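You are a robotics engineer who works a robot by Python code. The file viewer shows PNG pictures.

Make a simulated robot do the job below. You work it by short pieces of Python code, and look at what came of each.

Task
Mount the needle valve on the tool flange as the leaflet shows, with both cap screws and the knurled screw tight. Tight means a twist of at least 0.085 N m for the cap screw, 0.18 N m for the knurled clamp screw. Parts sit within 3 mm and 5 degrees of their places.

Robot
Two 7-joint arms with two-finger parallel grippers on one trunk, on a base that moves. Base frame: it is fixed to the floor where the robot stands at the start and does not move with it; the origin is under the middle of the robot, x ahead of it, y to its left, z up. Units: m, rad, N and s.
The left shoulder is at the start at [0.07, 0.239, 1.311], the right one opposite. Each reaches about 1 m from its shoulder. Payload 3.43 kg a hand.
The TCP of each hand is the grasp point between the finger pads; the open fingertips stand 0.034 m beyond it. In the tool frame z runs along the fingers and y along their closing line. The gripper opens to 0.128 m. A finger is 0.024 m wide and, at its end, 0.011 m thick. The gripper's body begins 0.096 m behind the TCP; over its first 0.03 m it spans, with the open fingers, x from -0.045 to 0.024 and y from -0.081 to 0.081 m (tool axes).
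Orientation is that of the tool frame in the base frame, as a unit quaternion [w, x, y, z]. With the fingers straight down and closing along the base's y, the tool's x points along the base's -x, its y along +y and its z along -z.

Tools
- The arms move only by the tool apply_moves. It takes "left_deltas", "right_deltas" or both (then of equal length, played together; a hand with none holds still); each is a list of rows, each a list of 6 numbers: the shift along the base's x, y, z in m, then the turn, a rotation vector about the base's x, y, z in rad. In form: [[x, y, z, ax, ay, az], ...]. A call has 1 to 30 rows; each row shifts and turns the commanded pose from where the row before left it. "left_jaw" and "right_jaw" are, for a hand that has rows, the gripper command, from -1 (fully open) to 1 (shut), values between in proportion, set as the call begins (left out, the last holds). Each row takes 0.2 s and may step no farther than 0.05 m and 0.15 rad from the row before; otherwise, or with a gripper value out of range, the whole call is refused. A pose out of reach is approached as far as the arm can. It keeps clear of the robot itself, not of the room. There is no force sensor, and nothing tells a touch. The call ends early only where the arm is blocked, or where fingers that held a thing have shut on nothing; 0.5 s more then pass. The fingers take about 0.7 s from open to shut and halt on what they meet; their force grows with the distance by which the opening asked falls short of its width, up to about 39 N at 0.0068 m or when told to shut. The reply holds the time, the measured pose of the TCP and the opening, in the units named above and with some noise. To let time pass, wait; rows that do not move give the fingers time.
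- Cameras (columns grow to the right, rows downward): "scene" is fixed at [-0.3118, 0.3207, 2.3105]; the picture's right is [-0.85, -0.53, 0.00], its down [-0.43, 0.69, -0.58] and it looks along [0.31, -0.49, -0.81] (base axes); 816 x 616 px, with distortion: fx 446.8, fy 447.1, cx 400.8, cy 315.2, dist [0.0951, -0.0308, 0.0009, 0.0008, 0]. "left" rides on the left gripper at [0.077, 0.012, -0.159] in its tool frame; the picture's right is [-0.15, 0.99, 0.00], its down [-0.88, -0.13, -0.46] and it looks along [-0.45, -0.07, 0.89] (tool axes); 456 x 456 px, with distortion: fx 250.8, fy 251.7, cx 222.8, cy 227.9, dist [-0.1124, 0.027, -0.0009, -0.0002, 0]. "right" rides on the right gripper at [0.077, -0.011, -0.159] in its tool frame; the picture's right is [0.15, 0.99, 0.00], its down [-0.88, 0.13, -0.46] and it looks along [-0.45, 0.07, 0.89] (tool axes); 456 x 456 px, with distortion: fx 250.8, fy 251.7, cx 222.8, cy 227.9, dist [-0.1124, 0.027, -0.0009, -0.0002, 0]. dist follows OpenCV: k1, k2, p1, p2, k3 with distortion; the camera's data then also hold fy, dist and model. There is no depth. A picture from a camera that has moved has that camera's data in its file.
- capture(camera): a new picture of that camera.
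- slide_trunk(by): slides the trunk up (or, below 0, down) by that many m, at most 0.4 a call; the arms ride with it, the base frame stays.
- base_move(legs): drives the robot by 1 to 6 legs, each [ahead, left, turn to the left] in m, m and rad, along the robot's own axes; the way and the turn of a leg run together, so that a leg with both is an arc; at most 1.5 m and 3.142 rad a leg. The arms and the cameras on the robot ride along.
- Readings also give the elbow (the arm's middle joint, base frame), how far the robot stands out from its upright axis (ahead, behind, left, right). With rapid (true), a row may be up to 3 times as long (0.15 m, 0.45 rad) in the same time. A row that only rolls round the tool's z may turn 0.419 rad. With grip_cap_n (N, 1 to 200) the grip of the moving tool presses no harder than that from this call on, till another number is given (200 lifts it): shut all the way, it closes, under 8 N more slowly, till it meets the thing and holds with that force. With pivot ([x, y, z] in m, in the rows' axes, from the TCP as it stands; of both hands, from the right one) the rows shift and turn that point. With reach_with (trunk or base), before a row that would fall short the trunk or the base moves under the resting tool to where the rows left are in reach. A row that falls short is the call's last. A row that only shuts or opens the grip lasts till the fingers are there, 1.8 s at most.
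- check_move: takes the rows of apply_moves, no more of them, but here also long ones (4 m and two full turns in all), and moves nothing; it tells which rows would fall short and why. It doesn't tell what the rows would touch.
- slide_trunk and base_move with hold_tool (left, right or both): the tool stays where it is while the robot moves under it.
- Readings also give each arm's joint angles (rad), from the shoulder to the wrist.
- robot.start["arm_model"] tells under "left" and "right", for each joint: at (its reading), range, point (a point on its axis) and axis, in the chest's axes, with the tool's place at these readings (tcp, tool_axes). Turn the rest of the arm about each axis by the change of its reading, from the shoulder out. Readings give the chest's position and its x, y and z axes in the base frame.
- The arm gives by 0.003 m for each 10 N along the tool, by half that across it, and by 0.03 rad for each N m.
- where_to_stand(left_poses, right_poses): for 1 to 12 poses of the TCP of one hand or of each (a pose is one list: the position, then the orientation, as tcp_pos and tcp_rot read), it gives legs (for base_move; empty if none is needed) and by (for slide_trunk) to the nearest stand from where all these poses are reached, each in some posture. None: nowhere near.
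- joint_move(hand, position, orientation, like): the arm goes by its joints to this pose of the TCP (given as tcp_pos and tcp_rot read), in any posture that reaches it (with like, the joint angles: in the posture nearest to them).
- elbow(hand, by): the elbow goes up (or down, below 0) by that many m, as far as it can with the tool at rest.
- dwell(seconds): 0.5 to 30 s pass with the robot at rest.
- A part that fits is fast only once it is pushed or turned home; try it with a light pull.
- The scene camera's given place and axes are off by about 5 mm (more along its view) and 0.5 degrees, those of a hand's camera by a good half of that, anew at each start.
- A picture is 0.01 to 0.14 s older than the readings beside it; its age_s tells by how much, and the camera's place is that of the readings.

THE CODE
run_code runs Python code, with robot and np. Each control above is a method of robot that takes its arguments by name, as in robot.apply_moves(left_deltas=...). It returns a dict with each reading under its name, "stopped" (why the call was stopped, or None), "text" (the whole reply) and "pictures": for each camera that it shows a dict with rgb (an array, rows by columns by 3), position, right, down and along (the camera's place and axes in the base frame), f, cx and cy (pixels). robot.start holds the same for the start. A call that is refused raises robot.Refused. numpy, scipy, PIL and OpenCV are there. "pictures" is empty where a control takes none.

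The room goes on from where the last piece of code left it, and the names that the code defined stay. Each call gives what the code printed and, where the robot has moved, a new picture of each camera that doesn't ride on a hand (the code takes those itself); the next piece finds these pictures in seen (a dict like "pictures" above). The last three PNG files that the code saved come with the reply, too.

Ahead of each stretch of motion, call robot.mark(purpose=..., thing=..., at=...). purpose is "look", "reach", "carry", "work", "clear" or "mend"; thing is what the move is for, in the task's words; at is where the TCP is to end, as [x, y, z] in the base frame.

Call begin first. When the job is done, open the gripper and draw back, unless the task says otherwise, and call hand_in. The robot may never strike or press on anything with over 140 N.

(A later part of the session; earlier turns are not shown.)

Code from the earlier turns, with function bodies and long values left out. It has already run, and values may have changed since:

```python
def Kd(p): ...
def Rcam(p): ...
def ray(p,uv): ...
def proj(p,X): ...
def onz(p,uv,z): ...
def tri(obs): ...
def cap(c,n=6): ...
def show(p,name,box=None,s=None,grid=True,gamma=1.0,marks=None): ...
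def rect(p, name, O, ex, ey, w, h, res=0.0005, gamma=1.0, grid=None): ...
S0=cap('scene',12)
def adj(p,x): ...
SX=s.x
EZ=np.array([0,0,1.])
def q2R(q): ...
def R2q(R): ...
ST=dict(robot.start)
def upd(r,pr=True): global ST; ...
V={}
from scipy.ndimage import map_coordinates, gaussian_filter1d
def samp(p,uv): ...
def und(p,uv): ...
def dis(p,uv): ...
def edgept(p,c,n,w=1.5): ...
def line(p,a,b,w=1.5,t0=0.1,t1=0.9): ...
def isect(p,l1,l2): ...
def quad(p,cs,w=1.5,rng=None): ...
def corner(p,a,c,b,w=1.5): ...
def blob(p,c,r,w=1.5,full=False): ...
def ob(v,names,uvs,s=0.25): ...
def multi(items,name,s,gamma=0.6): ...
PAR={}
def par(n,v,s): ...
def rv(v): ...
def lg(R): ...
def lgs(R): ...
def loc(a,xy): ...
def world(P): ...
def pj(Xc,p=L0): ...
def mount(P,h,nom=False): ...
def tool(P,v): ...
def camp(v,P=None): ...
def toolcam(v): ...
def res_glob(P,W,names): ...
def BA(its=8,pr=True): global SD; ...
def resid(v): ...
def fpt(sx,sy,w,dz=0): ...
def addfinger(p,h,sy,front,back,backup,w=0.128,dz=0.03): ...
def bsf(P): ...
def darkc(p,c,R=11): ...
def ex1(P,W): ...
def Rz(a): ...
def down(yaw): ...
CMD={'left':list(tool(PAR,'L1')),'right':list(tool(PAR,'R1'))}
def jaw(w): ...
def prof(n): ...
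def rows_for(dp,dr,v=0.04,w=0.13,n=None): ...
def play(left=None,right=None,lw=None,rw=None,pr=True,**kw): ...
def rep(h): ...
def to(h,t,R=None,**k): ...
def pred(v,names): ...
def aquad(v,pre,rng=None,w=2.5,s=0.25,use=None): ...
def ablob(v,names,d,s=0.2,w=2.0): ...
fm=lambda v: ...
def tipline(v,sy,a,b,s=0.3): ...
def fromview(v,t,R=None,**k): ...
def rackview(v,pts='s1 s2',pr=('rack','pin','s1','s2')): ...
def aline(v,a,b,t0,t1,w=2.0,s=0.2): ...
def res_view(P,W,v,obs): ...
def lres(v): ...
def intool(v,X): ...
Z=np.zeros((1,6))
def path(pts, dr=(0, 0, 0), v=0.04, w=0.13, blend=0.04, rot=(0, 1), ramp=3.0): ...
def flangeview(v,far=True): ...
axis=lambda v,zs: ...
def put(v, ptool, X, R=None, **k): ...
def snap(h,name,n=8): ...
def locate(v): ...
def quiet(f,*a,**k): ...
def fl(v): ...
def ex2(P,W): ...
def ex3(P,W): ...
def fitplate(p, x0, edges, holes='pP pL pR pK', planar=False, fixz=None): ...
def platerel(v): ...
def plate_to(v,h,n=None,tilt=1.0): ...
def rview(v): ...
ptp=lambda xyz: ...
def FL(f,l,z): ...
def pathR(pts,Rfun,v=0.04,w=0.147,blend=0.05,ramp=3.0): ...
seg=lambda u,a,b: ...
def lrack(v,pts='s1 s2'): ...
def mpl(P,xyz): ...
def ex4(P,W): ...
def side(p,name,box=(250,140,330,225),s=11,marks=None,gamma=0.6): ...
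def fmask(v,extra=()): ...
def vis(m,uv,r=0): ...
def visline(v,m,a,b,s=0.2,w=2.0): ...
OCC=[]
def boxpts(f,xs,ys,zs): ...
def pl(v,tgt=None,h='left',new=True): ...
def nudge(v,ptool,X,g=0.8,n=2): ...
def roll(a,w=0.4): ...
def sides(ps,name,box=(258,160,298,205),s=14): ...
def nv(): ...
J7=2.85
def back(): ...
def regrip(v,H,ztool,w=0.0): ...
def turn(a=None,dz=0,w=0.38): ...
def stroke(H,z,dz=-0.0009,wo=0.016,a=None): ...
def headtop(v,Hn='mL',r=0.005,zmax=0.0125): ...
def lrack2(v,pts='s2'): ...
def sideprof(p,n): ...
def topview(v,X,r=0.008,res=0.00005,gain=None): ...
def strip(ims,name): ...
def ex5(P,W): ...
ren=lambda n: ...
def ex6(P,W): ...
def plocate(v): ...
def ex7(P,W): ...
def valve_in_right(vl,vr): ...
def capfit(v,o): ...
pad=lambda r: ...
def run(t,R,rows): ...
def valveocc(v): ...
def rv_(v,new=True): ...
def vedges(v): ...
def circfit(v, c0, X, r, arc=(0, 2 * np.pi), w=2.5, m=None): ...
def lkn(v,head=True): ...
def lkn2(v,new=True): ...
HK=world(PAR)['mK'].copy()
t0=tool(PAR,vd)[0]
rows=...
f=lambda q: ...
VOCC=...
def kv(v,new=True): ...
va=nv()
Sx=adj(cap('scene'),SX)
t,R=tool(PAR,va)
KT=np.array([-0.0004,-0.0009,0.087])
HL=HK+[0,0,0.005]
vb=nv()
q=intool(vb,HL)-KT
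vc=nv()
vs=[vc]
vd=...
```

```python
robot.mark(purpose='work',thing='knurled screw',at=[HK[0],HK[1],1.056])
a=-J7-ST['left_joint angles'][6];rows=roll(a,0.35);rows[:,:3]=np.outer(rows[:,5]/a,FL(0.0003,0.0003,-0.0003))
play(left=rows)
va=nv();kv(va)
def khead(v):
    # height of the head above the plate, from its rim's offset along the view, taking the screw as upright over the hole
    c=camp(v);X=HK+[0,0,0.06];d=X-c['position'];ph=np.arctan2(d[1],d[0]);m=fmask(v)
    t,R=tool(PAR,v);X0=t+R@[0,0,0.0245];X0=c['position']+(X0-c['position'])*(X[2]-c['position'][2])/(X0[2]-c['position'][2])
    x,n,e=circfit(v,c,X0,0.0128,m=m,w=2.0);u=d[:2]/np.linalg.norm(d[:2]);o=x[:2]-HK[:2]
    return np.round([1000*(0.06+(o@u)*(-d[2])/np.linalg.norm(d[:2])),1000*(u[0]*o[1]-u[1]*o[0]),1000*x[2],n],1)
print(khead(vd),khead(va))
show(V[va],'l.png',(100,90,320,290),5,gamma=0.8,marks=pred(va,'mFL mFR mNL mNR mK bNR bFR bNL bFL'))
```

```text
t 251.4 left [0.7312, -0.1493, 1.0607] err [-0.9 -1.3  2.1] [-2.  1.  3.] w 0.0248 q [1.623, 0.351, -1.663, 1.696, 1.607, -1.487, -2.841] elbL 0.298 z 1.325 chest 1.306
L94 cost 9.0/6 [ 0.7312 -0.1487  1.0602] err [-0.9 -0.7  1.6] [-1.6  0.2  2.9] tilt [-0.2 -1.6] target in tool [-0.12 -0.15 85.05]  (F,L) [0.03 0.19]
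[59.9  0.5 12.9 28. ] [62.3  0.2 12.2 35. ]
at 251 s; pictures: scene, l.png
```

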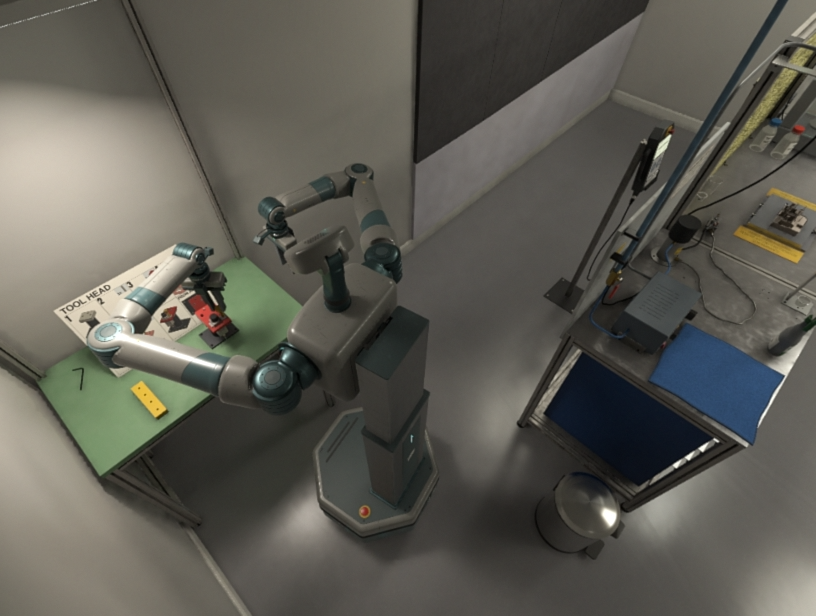

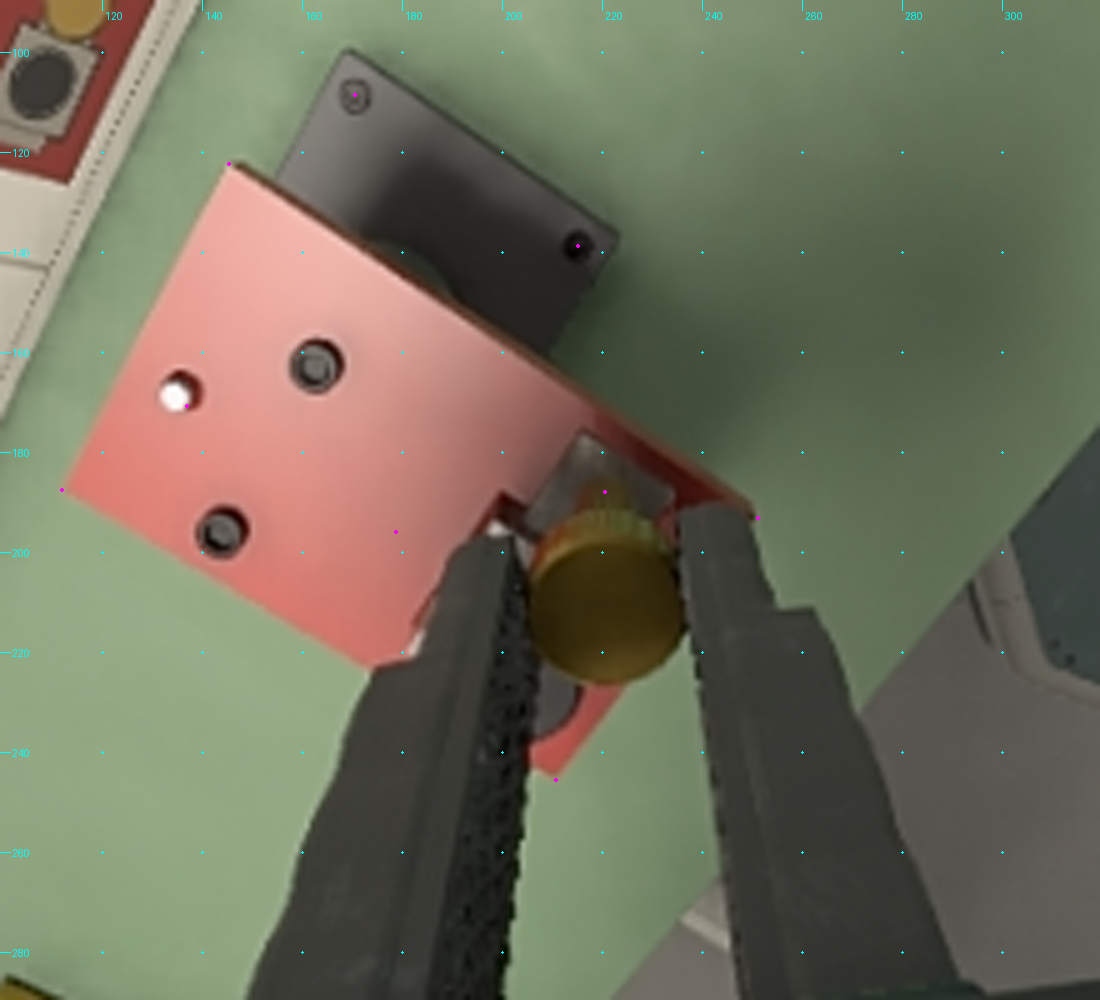

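```python
def khead(v):
    c=camp(v);d=HK-c['position'];d[2]=0;d/=np.linalg.norm(d);out=[]
    for a in np.linspace(-0.6,0.6,13):
        zs=np.arange(0.046,0.070,0.0001);q=samp(V[v],proj(c,HK+Rz(a)@d*0.013+zs[:,None]*EZ));pr=q[:,2]/(q[:,1]+5)
        g=gaussian_filter1d(pr,10,order=1);out.append(zs[np.argmax(g)])
    out=np.sort(out);return round(float(1000*np.mean(out[3:-3])),2)
print(khead(vd),khead(va));K=[]
def kstroke(z,dz=-0.0009):
    play(left=Z,lw=0.037,pr=False);v0=nv();quiet(kv,v0);h0=khead(v0)
    if abs(h0-(z*1000-24.5))>4:print('head moved',h0);K.append((v0,));return False
    back();va=nv();kv(va)
    regrip(va,HK,z);vb=nv();kv(vb)
    turn(dz=dz);vc=nv();kv(vc);K.append((v0,va,vb,vc));print('head',[khead(u) for u in K[-1]]);return True
kstroke(0.0848) and kstroke(0.0839)
multi([(V[u],(195,175,247,235)) for k in K for u in k[:2]],'l.png',7,0.7)
```

```text
62.3 59.47
L96 cost 21.1/4 [ 0.7295 -0.1487  1.059 ] err [-2.6 -0.7  0.4] [3.8 3.5 1.7] tilt [-3.5  3.8] target in tool [ 0.1  -2.03 83.83]  (F,L) [2.03 0.2 ]
L97 cost 32.6/6 [ 0.73   -0.1486  1.059 ] err [-3.6 -0.4 -0.5] [3.6 4.3 2.1] tilt [-4.3  3.6] target in tool [ 0.29 -1.64 83.86]  (F,L) [ 1.66 -0.04]
t 260.5 left [0.7316, -0.1484, 1.0584] err [-2.  -0.2 -0.3] [-3.  2. -1.] w 0.0249 q [1.614, 0.351, -1.656, 1.693, 1.602, -1.492, -2.848] elbL 0.294 z 1.318 chest 1.307
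L98 cost 4.3/6 [ 0.7312 -0.1485  1.0585] err [-2.3 -0.3 -0.1] [-3.6  1.4 -1.5] tilt [-1.4 -3.6] target in tool [-0.07 -0.18 83.39]  (F,L) [0.09 0.17]
head [59.87, 61.5, 61.4, 58.76]
L100 cost 30.4/4 [ 0.731  -0.1486  1.0582] err [-2.5 -0.4 -0.5] [2.2 6.2 2.9] tilt [-6.2  2.2] target in tool [ 0.15 -0.75 83.04]  (F,L) [ 0.76 -0.03]
L101 cost 6.1/6 [ 0.7313 -0.1489  1.0587] err [-2.8 -0.6 -0.8] [2.8 6.5 2.1] tilt [-6.5  2.8] target in tool [-0.09 -0.46 83.51]  (F,L) [0.44 0.16]
t 269.6 left [0.7307, -0.1482, 1.0573] err [-3.4  0.1 -1.3] [-1.  3. -6.] w 0.0248 q [1.616, 0.351, -1.656, 1.695, 1.599, -1.494, -2.843] elbL 0.296 z 1.321 chest 1.305
L102 cost 11.4/6 [ 0.7314 -0.1484  1.0579] err [-2.6 -0.1 -0.7] [-0.9  0.7 -5.7] tilt [-0.7 -0.8] target in tool [ 0.04  0.19 82.77]  (F,L) [-0.11 -0.16]
head [59.0, 60.47, 60.67, 58.04]
at 270 s; pictures: scene, l.png
```

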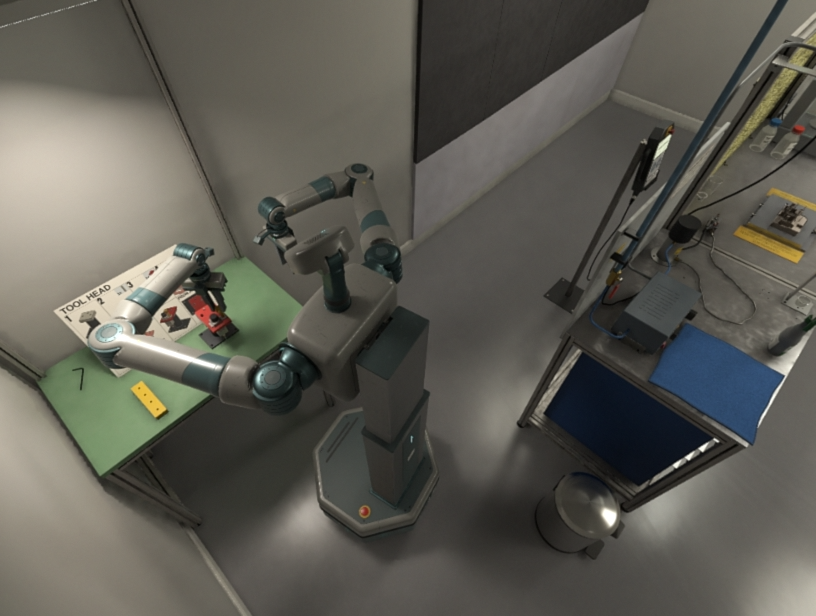

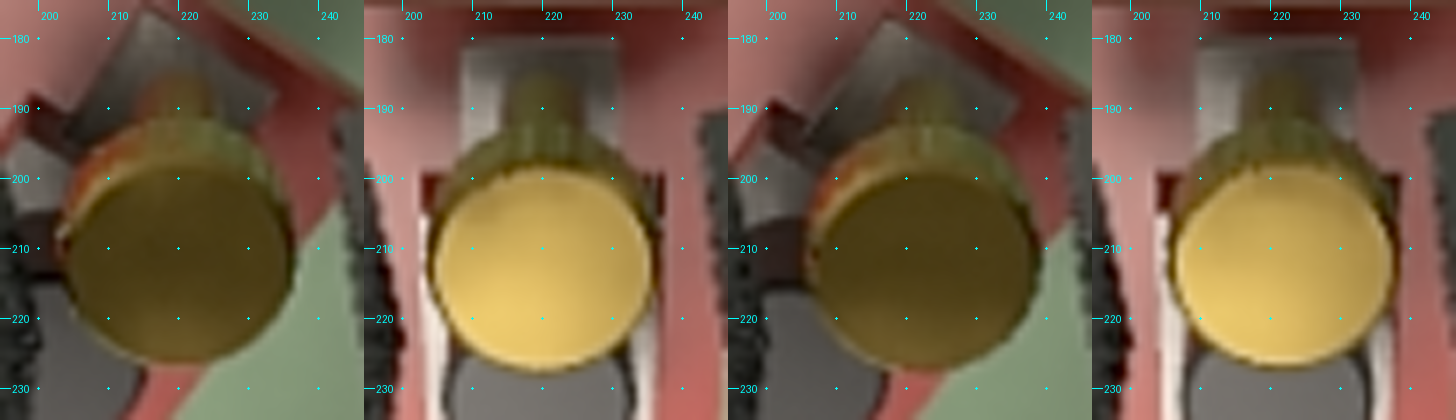

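```python
for z in(0.0830,0.0821,0.0813):
    if not kstroke(z,-0.0009 if z>0.082 else -0.0006):break
    if khead(K[-2][3])-khead(K[-1][3])<0.15:print('no gain');break
multi([(V[k[3]],(195,175,247,235)) for k in K[-4:]],'l.png',7,0.7)
```

```text
L104 cost 10.6/4 [ 0.7326 -0.1487  1.0579] err [-1.5 -0.4 -0.7] [3.3 2.6 1. ] tilt [-2.6  3.3] target in tool [ 0.26  1.12 82.74]  (F,L) [-1.07 -0.42]
L105 cost 26.1/6 [ 0.7301 -0.1484  1.0575] err [-3.2  0.1 -1.4] [-2.   4.7  1.2] tilt [-4.7 -2. ] target in tool [ 0.01 -1.51 82.33]  (F,L) [1.49 0.22]
t 279.0 left [0.7327, -0.1479, 1.057] err [-0.6  0.6 -1. ] [-1.  3. -4.] w 0.0245 q [1.621, 0.349, -1.667, 1.689, 1.609, -1.485, -2.85] elbL 0.295 z 1.323 chest 1.304
L106 cost 11.7/6 [ 0.7315 -0.1484  1.0569] err [-1.8  0.  -1.1] [-1.6  2.8 -3.8] tilt [-2.8 -1.6] target in tool [ 0.07  0.04 81.74]  (F,L) [ 0.02 -0.07]
head [57.96, 60.36, 59.9, 57.01]
L108 cost 19.8/4 [ 0.7322 -0.1493  1.056 ] err [-1.  -0.9 -1.9] [1.9 1.  1.9] tilt [-1.   1.9] target in tool [-0.48  0.96 80.87]  (F,L) [-1.02  0.33]
L109 cost 26.1/6 [ 0.7311 -0.1493  1.0574] err [-1.5 -1.2 -1.8] [2.3 1.4 3.5] tilt [-1.4  2.3] target in tool [-0.47 -0.19 82.27]  (F,L) [0.12 0.49]
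t 288.1 left [0.7292, -0.1479, 1.0563] err [-3.4  0.2 -2. ] [ 5.  1. 10.] w 0.0245 q [1.616, 0.349, -1.662, 1.696, 1.599, -1.494, -2.836] elbL 0.296 z 1.323 chest 1.305
L110 cost 10.6/6 [ 0.7307 -0.1477  1.0569] err [-1.9  0.4 -1.5] [ 5.1  0.6 10.3] tilt [-0.6  5. ] target in tool [ 1.49  0.2  81.69]  (F,L) [ 0.86 -1.24]
head [57.17, 58.67, 58.99, 56.14]
L112 cost 21.6/4 [ 0.7295 -0.1478  1.0573] err [-3.1  0.3 -1. ] [-1.4  4.5  3.1] tilt [-4.5 -1.4] target in tool [ 0.64 -2.13 82.1 ]  (F,L) [ 2.2  -0.32]
L113 cost 28.0/6 [ 0.7308 -0.148   1.0566] err [-3.3  0.7 -0.9] [ 3.6 -0.5  2.6] tilt [0.4 3.6] target in tool [ 0.95 -0.5  81.44]  (F,L) [ 0.63 -0.87]
t 297.2 left [0.7313, -0.1492, 1.0576] err [-2.8 -0.6  0.7] [0. 4. 4.] w 0.0247 q [1.607, 0.349, -1.653, 1.688, 1.597, -1.496, -2.847] elbL 0.297 z 1.321 chest 1.306
L114 cost 5.3/6 [ 0.7319 -0.1495  1.0572] err [-2.2 -0.9  0.3] [0.3 3.8 4.1] tilt [-3.8  0.3] target in tool [-0.92 -0.16 82.04]  (F,L) [-0.5   0.79]
head [57.4, 58.84, 58.57, 57.17]
no gain
at 297 s; pictures: scene, l.png
```

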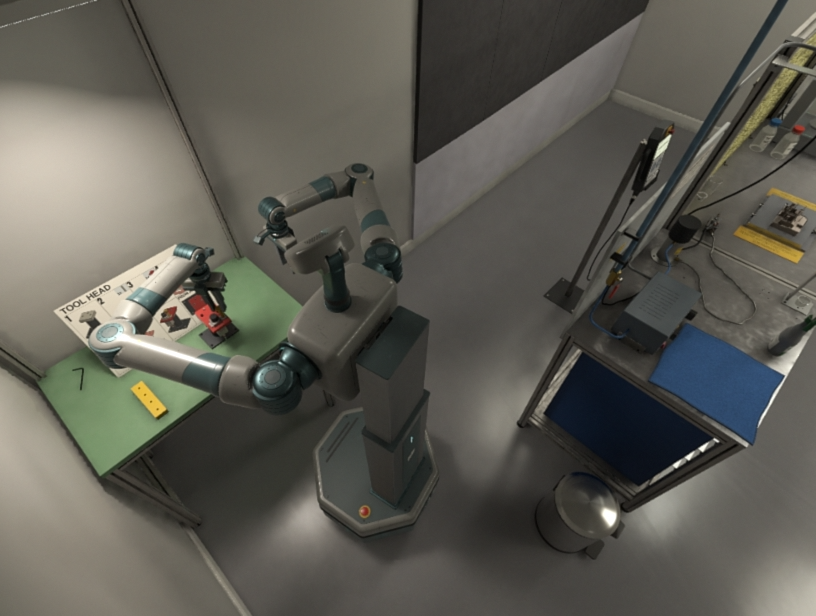

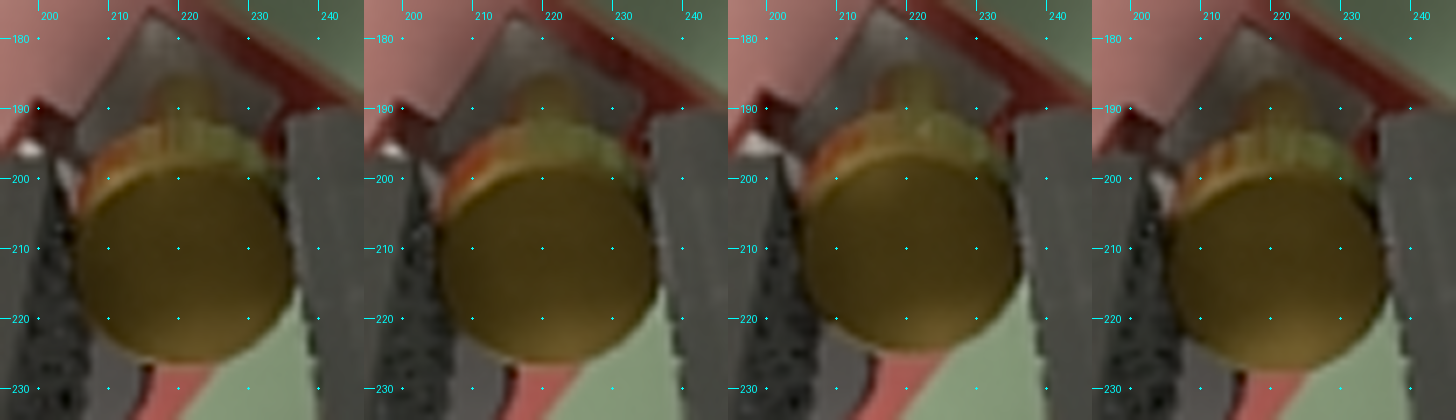

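```python
t0=CMD['left'][0];t1=t0+FL(-0.02,0.075,0.12)
robot.mark(purpose='clear',thing='knurled screw',at=t1.tolist())
play(left=Z,lw=0.06,pr=False);v=nv();kv(v);print(khead(v))
play(left=path([t0,t0+[0,0,0.06],t1],blend=0.03,v=0.03),lw=0.128)
vf=nv();snap('left',vf,12);OCC[:]=VOCC+[boxpts(lambda q:HK+q,(-.013,.013),(-.013,.013),(0.045,0.058)),boxpts(lambda q:HK+q,(-.006,.006),(-.006,.006),(0,0.05))];pl(vf,HK,new=False);OCC[:]=[]
nomf=lambda x,y,z:loc(PAR['flange'],(x,y,z))
nom=[nomf(x,y,0.01) for x in(0.032,-0.088) for y in(0.032,-0.042)]+[nomf(0.02,0,0.015),nomf(0,0.02,0.016),nomf(0,-0.02,0.016),nomf(-0.06,-0.029,0.068),nomf(-0.06,0,0.048)]+[nomf(-0.06+x,y,0.0243) for x in(-.0165,.0165) for y in(-.0165,.0165)]
uv=proj(camp(vf),nom);lo=uv.min(0)-30;hi=uv.max(0)+30
show(V[vf],'l.png',(*lo,*hi),7,gamma=0.8,marks=uv)
Sf=cap('scene',10);multi([(S0,(30,235,320,480)),(Sf,(30,235,320,480))],'s.png',2,1.0);show(Sf,'r.png',(180,280,255,360),12,gamma=0.8)
c=adj(Sf,SX);d=np.abs(Sf['rgb']-S0['rgb']).sum(2);print('key',d[376:393,77:85].mean(),'rack end',d[378:390,128:144].mean(),'leaflet corner',d[368:380,110:126].mean());rep('right')
```

```text
L115 cost 6.2/8 [ 0.7336 -0.1486  1.0572] err [-0.5 -0.   0.3] [0.8 4.1 3.2] tilt [-4.1  0.8] target in tool [-0.96  1.81 82.04]  (F,L) [-1.98 -0.5 ]
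57.37
t 300.1 left [0.7297, -0.0696, 1.1764] err [-0.4  1.5 -0.5] [4. 2. 2.] w 0.1279 q [1.78, 0.513, -1.573, 1.749, 1.766, -1.637, -2.943] elbL 0.355 z 1.387 chest 1.305
L116 cost 15.5/10 [ 0.7286 -0.0708  1.1764] err [-1.5  0.3 -0.5] [1.9 3.8 1.8] tilt [-3.8  1.9] target in tool [ 69.37  36.33 201.12]  (F,L) [ 19.6  -75.81]
key 38.631374 rack end 171.408 leaflet corner 237.52942
t 300.1 right [0.625, -0.4111, 1.0933] err [-3.7 -1.6  3.3] [-3.  3. -2.] w 0.0513 q [1.496, 0.857, -1.393, 2.19, -1.548, 1.7, -0.024] elbL -0.605 z 1.287 chest 1.305
at 300 s; pictures: scene, l.png, s.png, r.png
```

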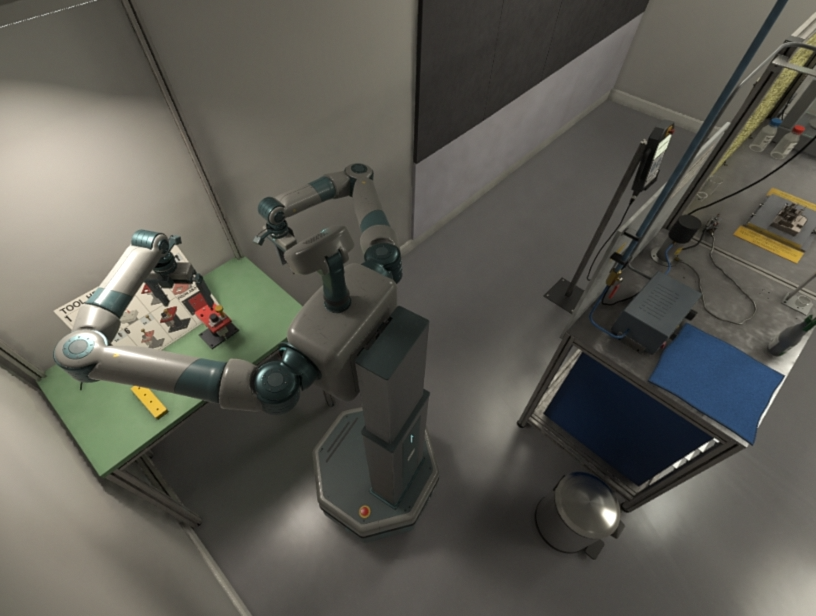

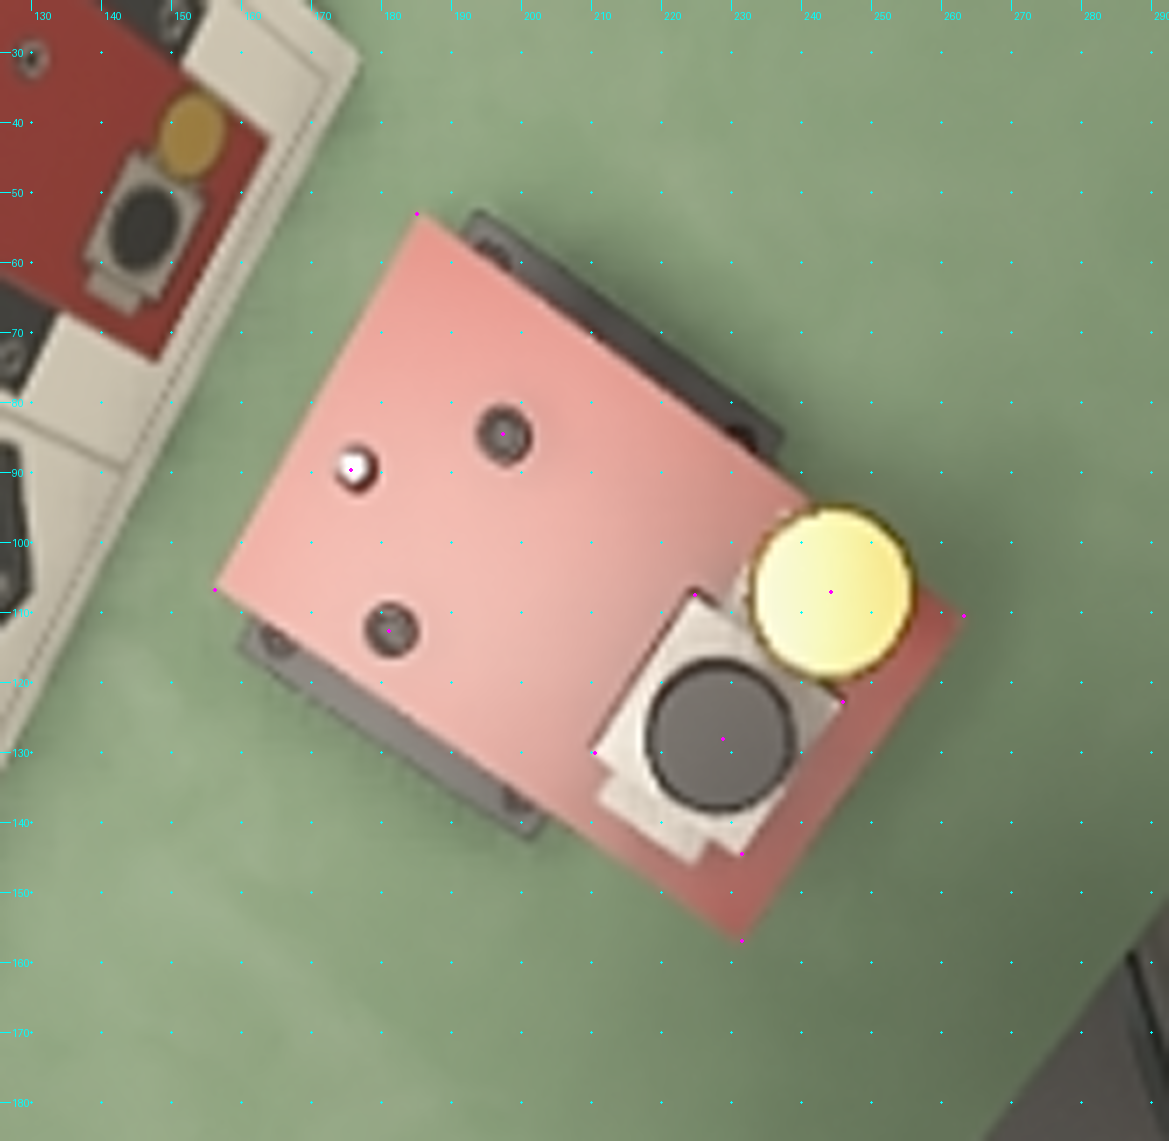

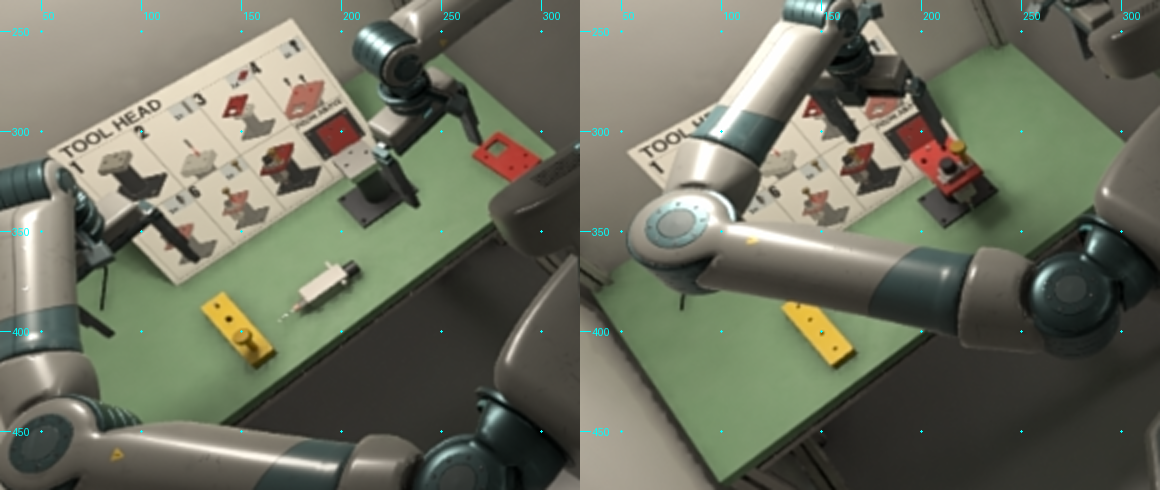

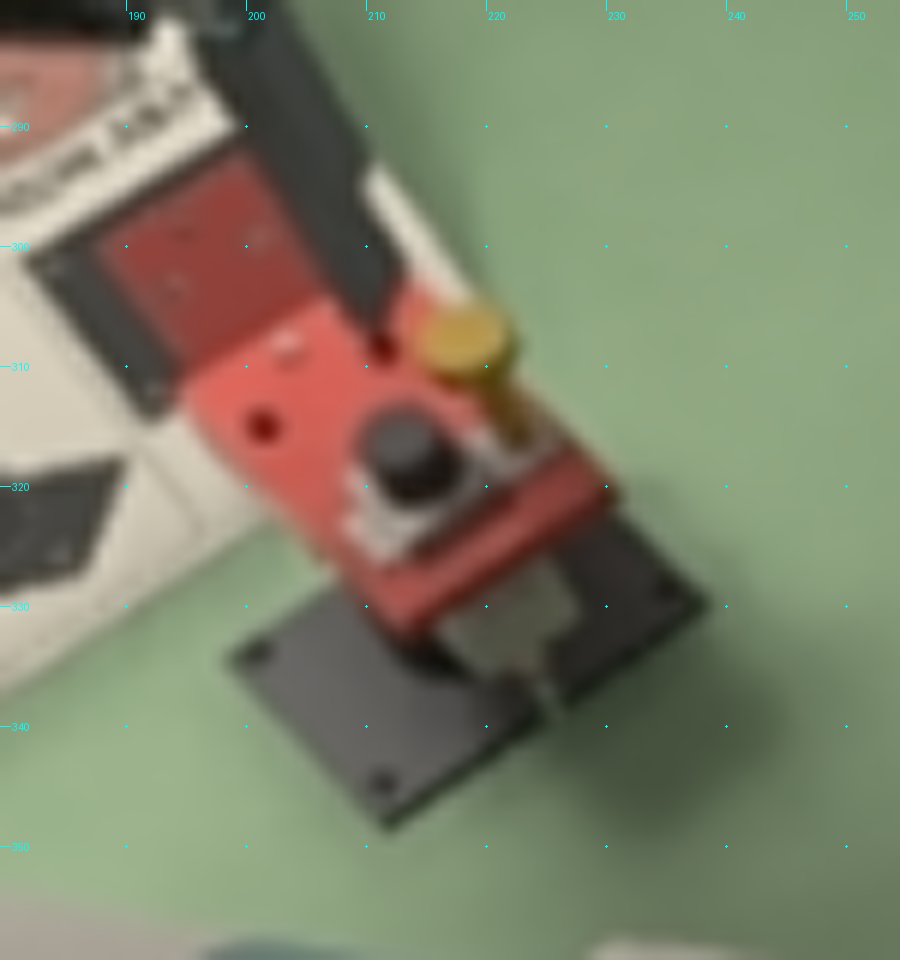

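Request:
hand_in()

```text
Handed in.
```

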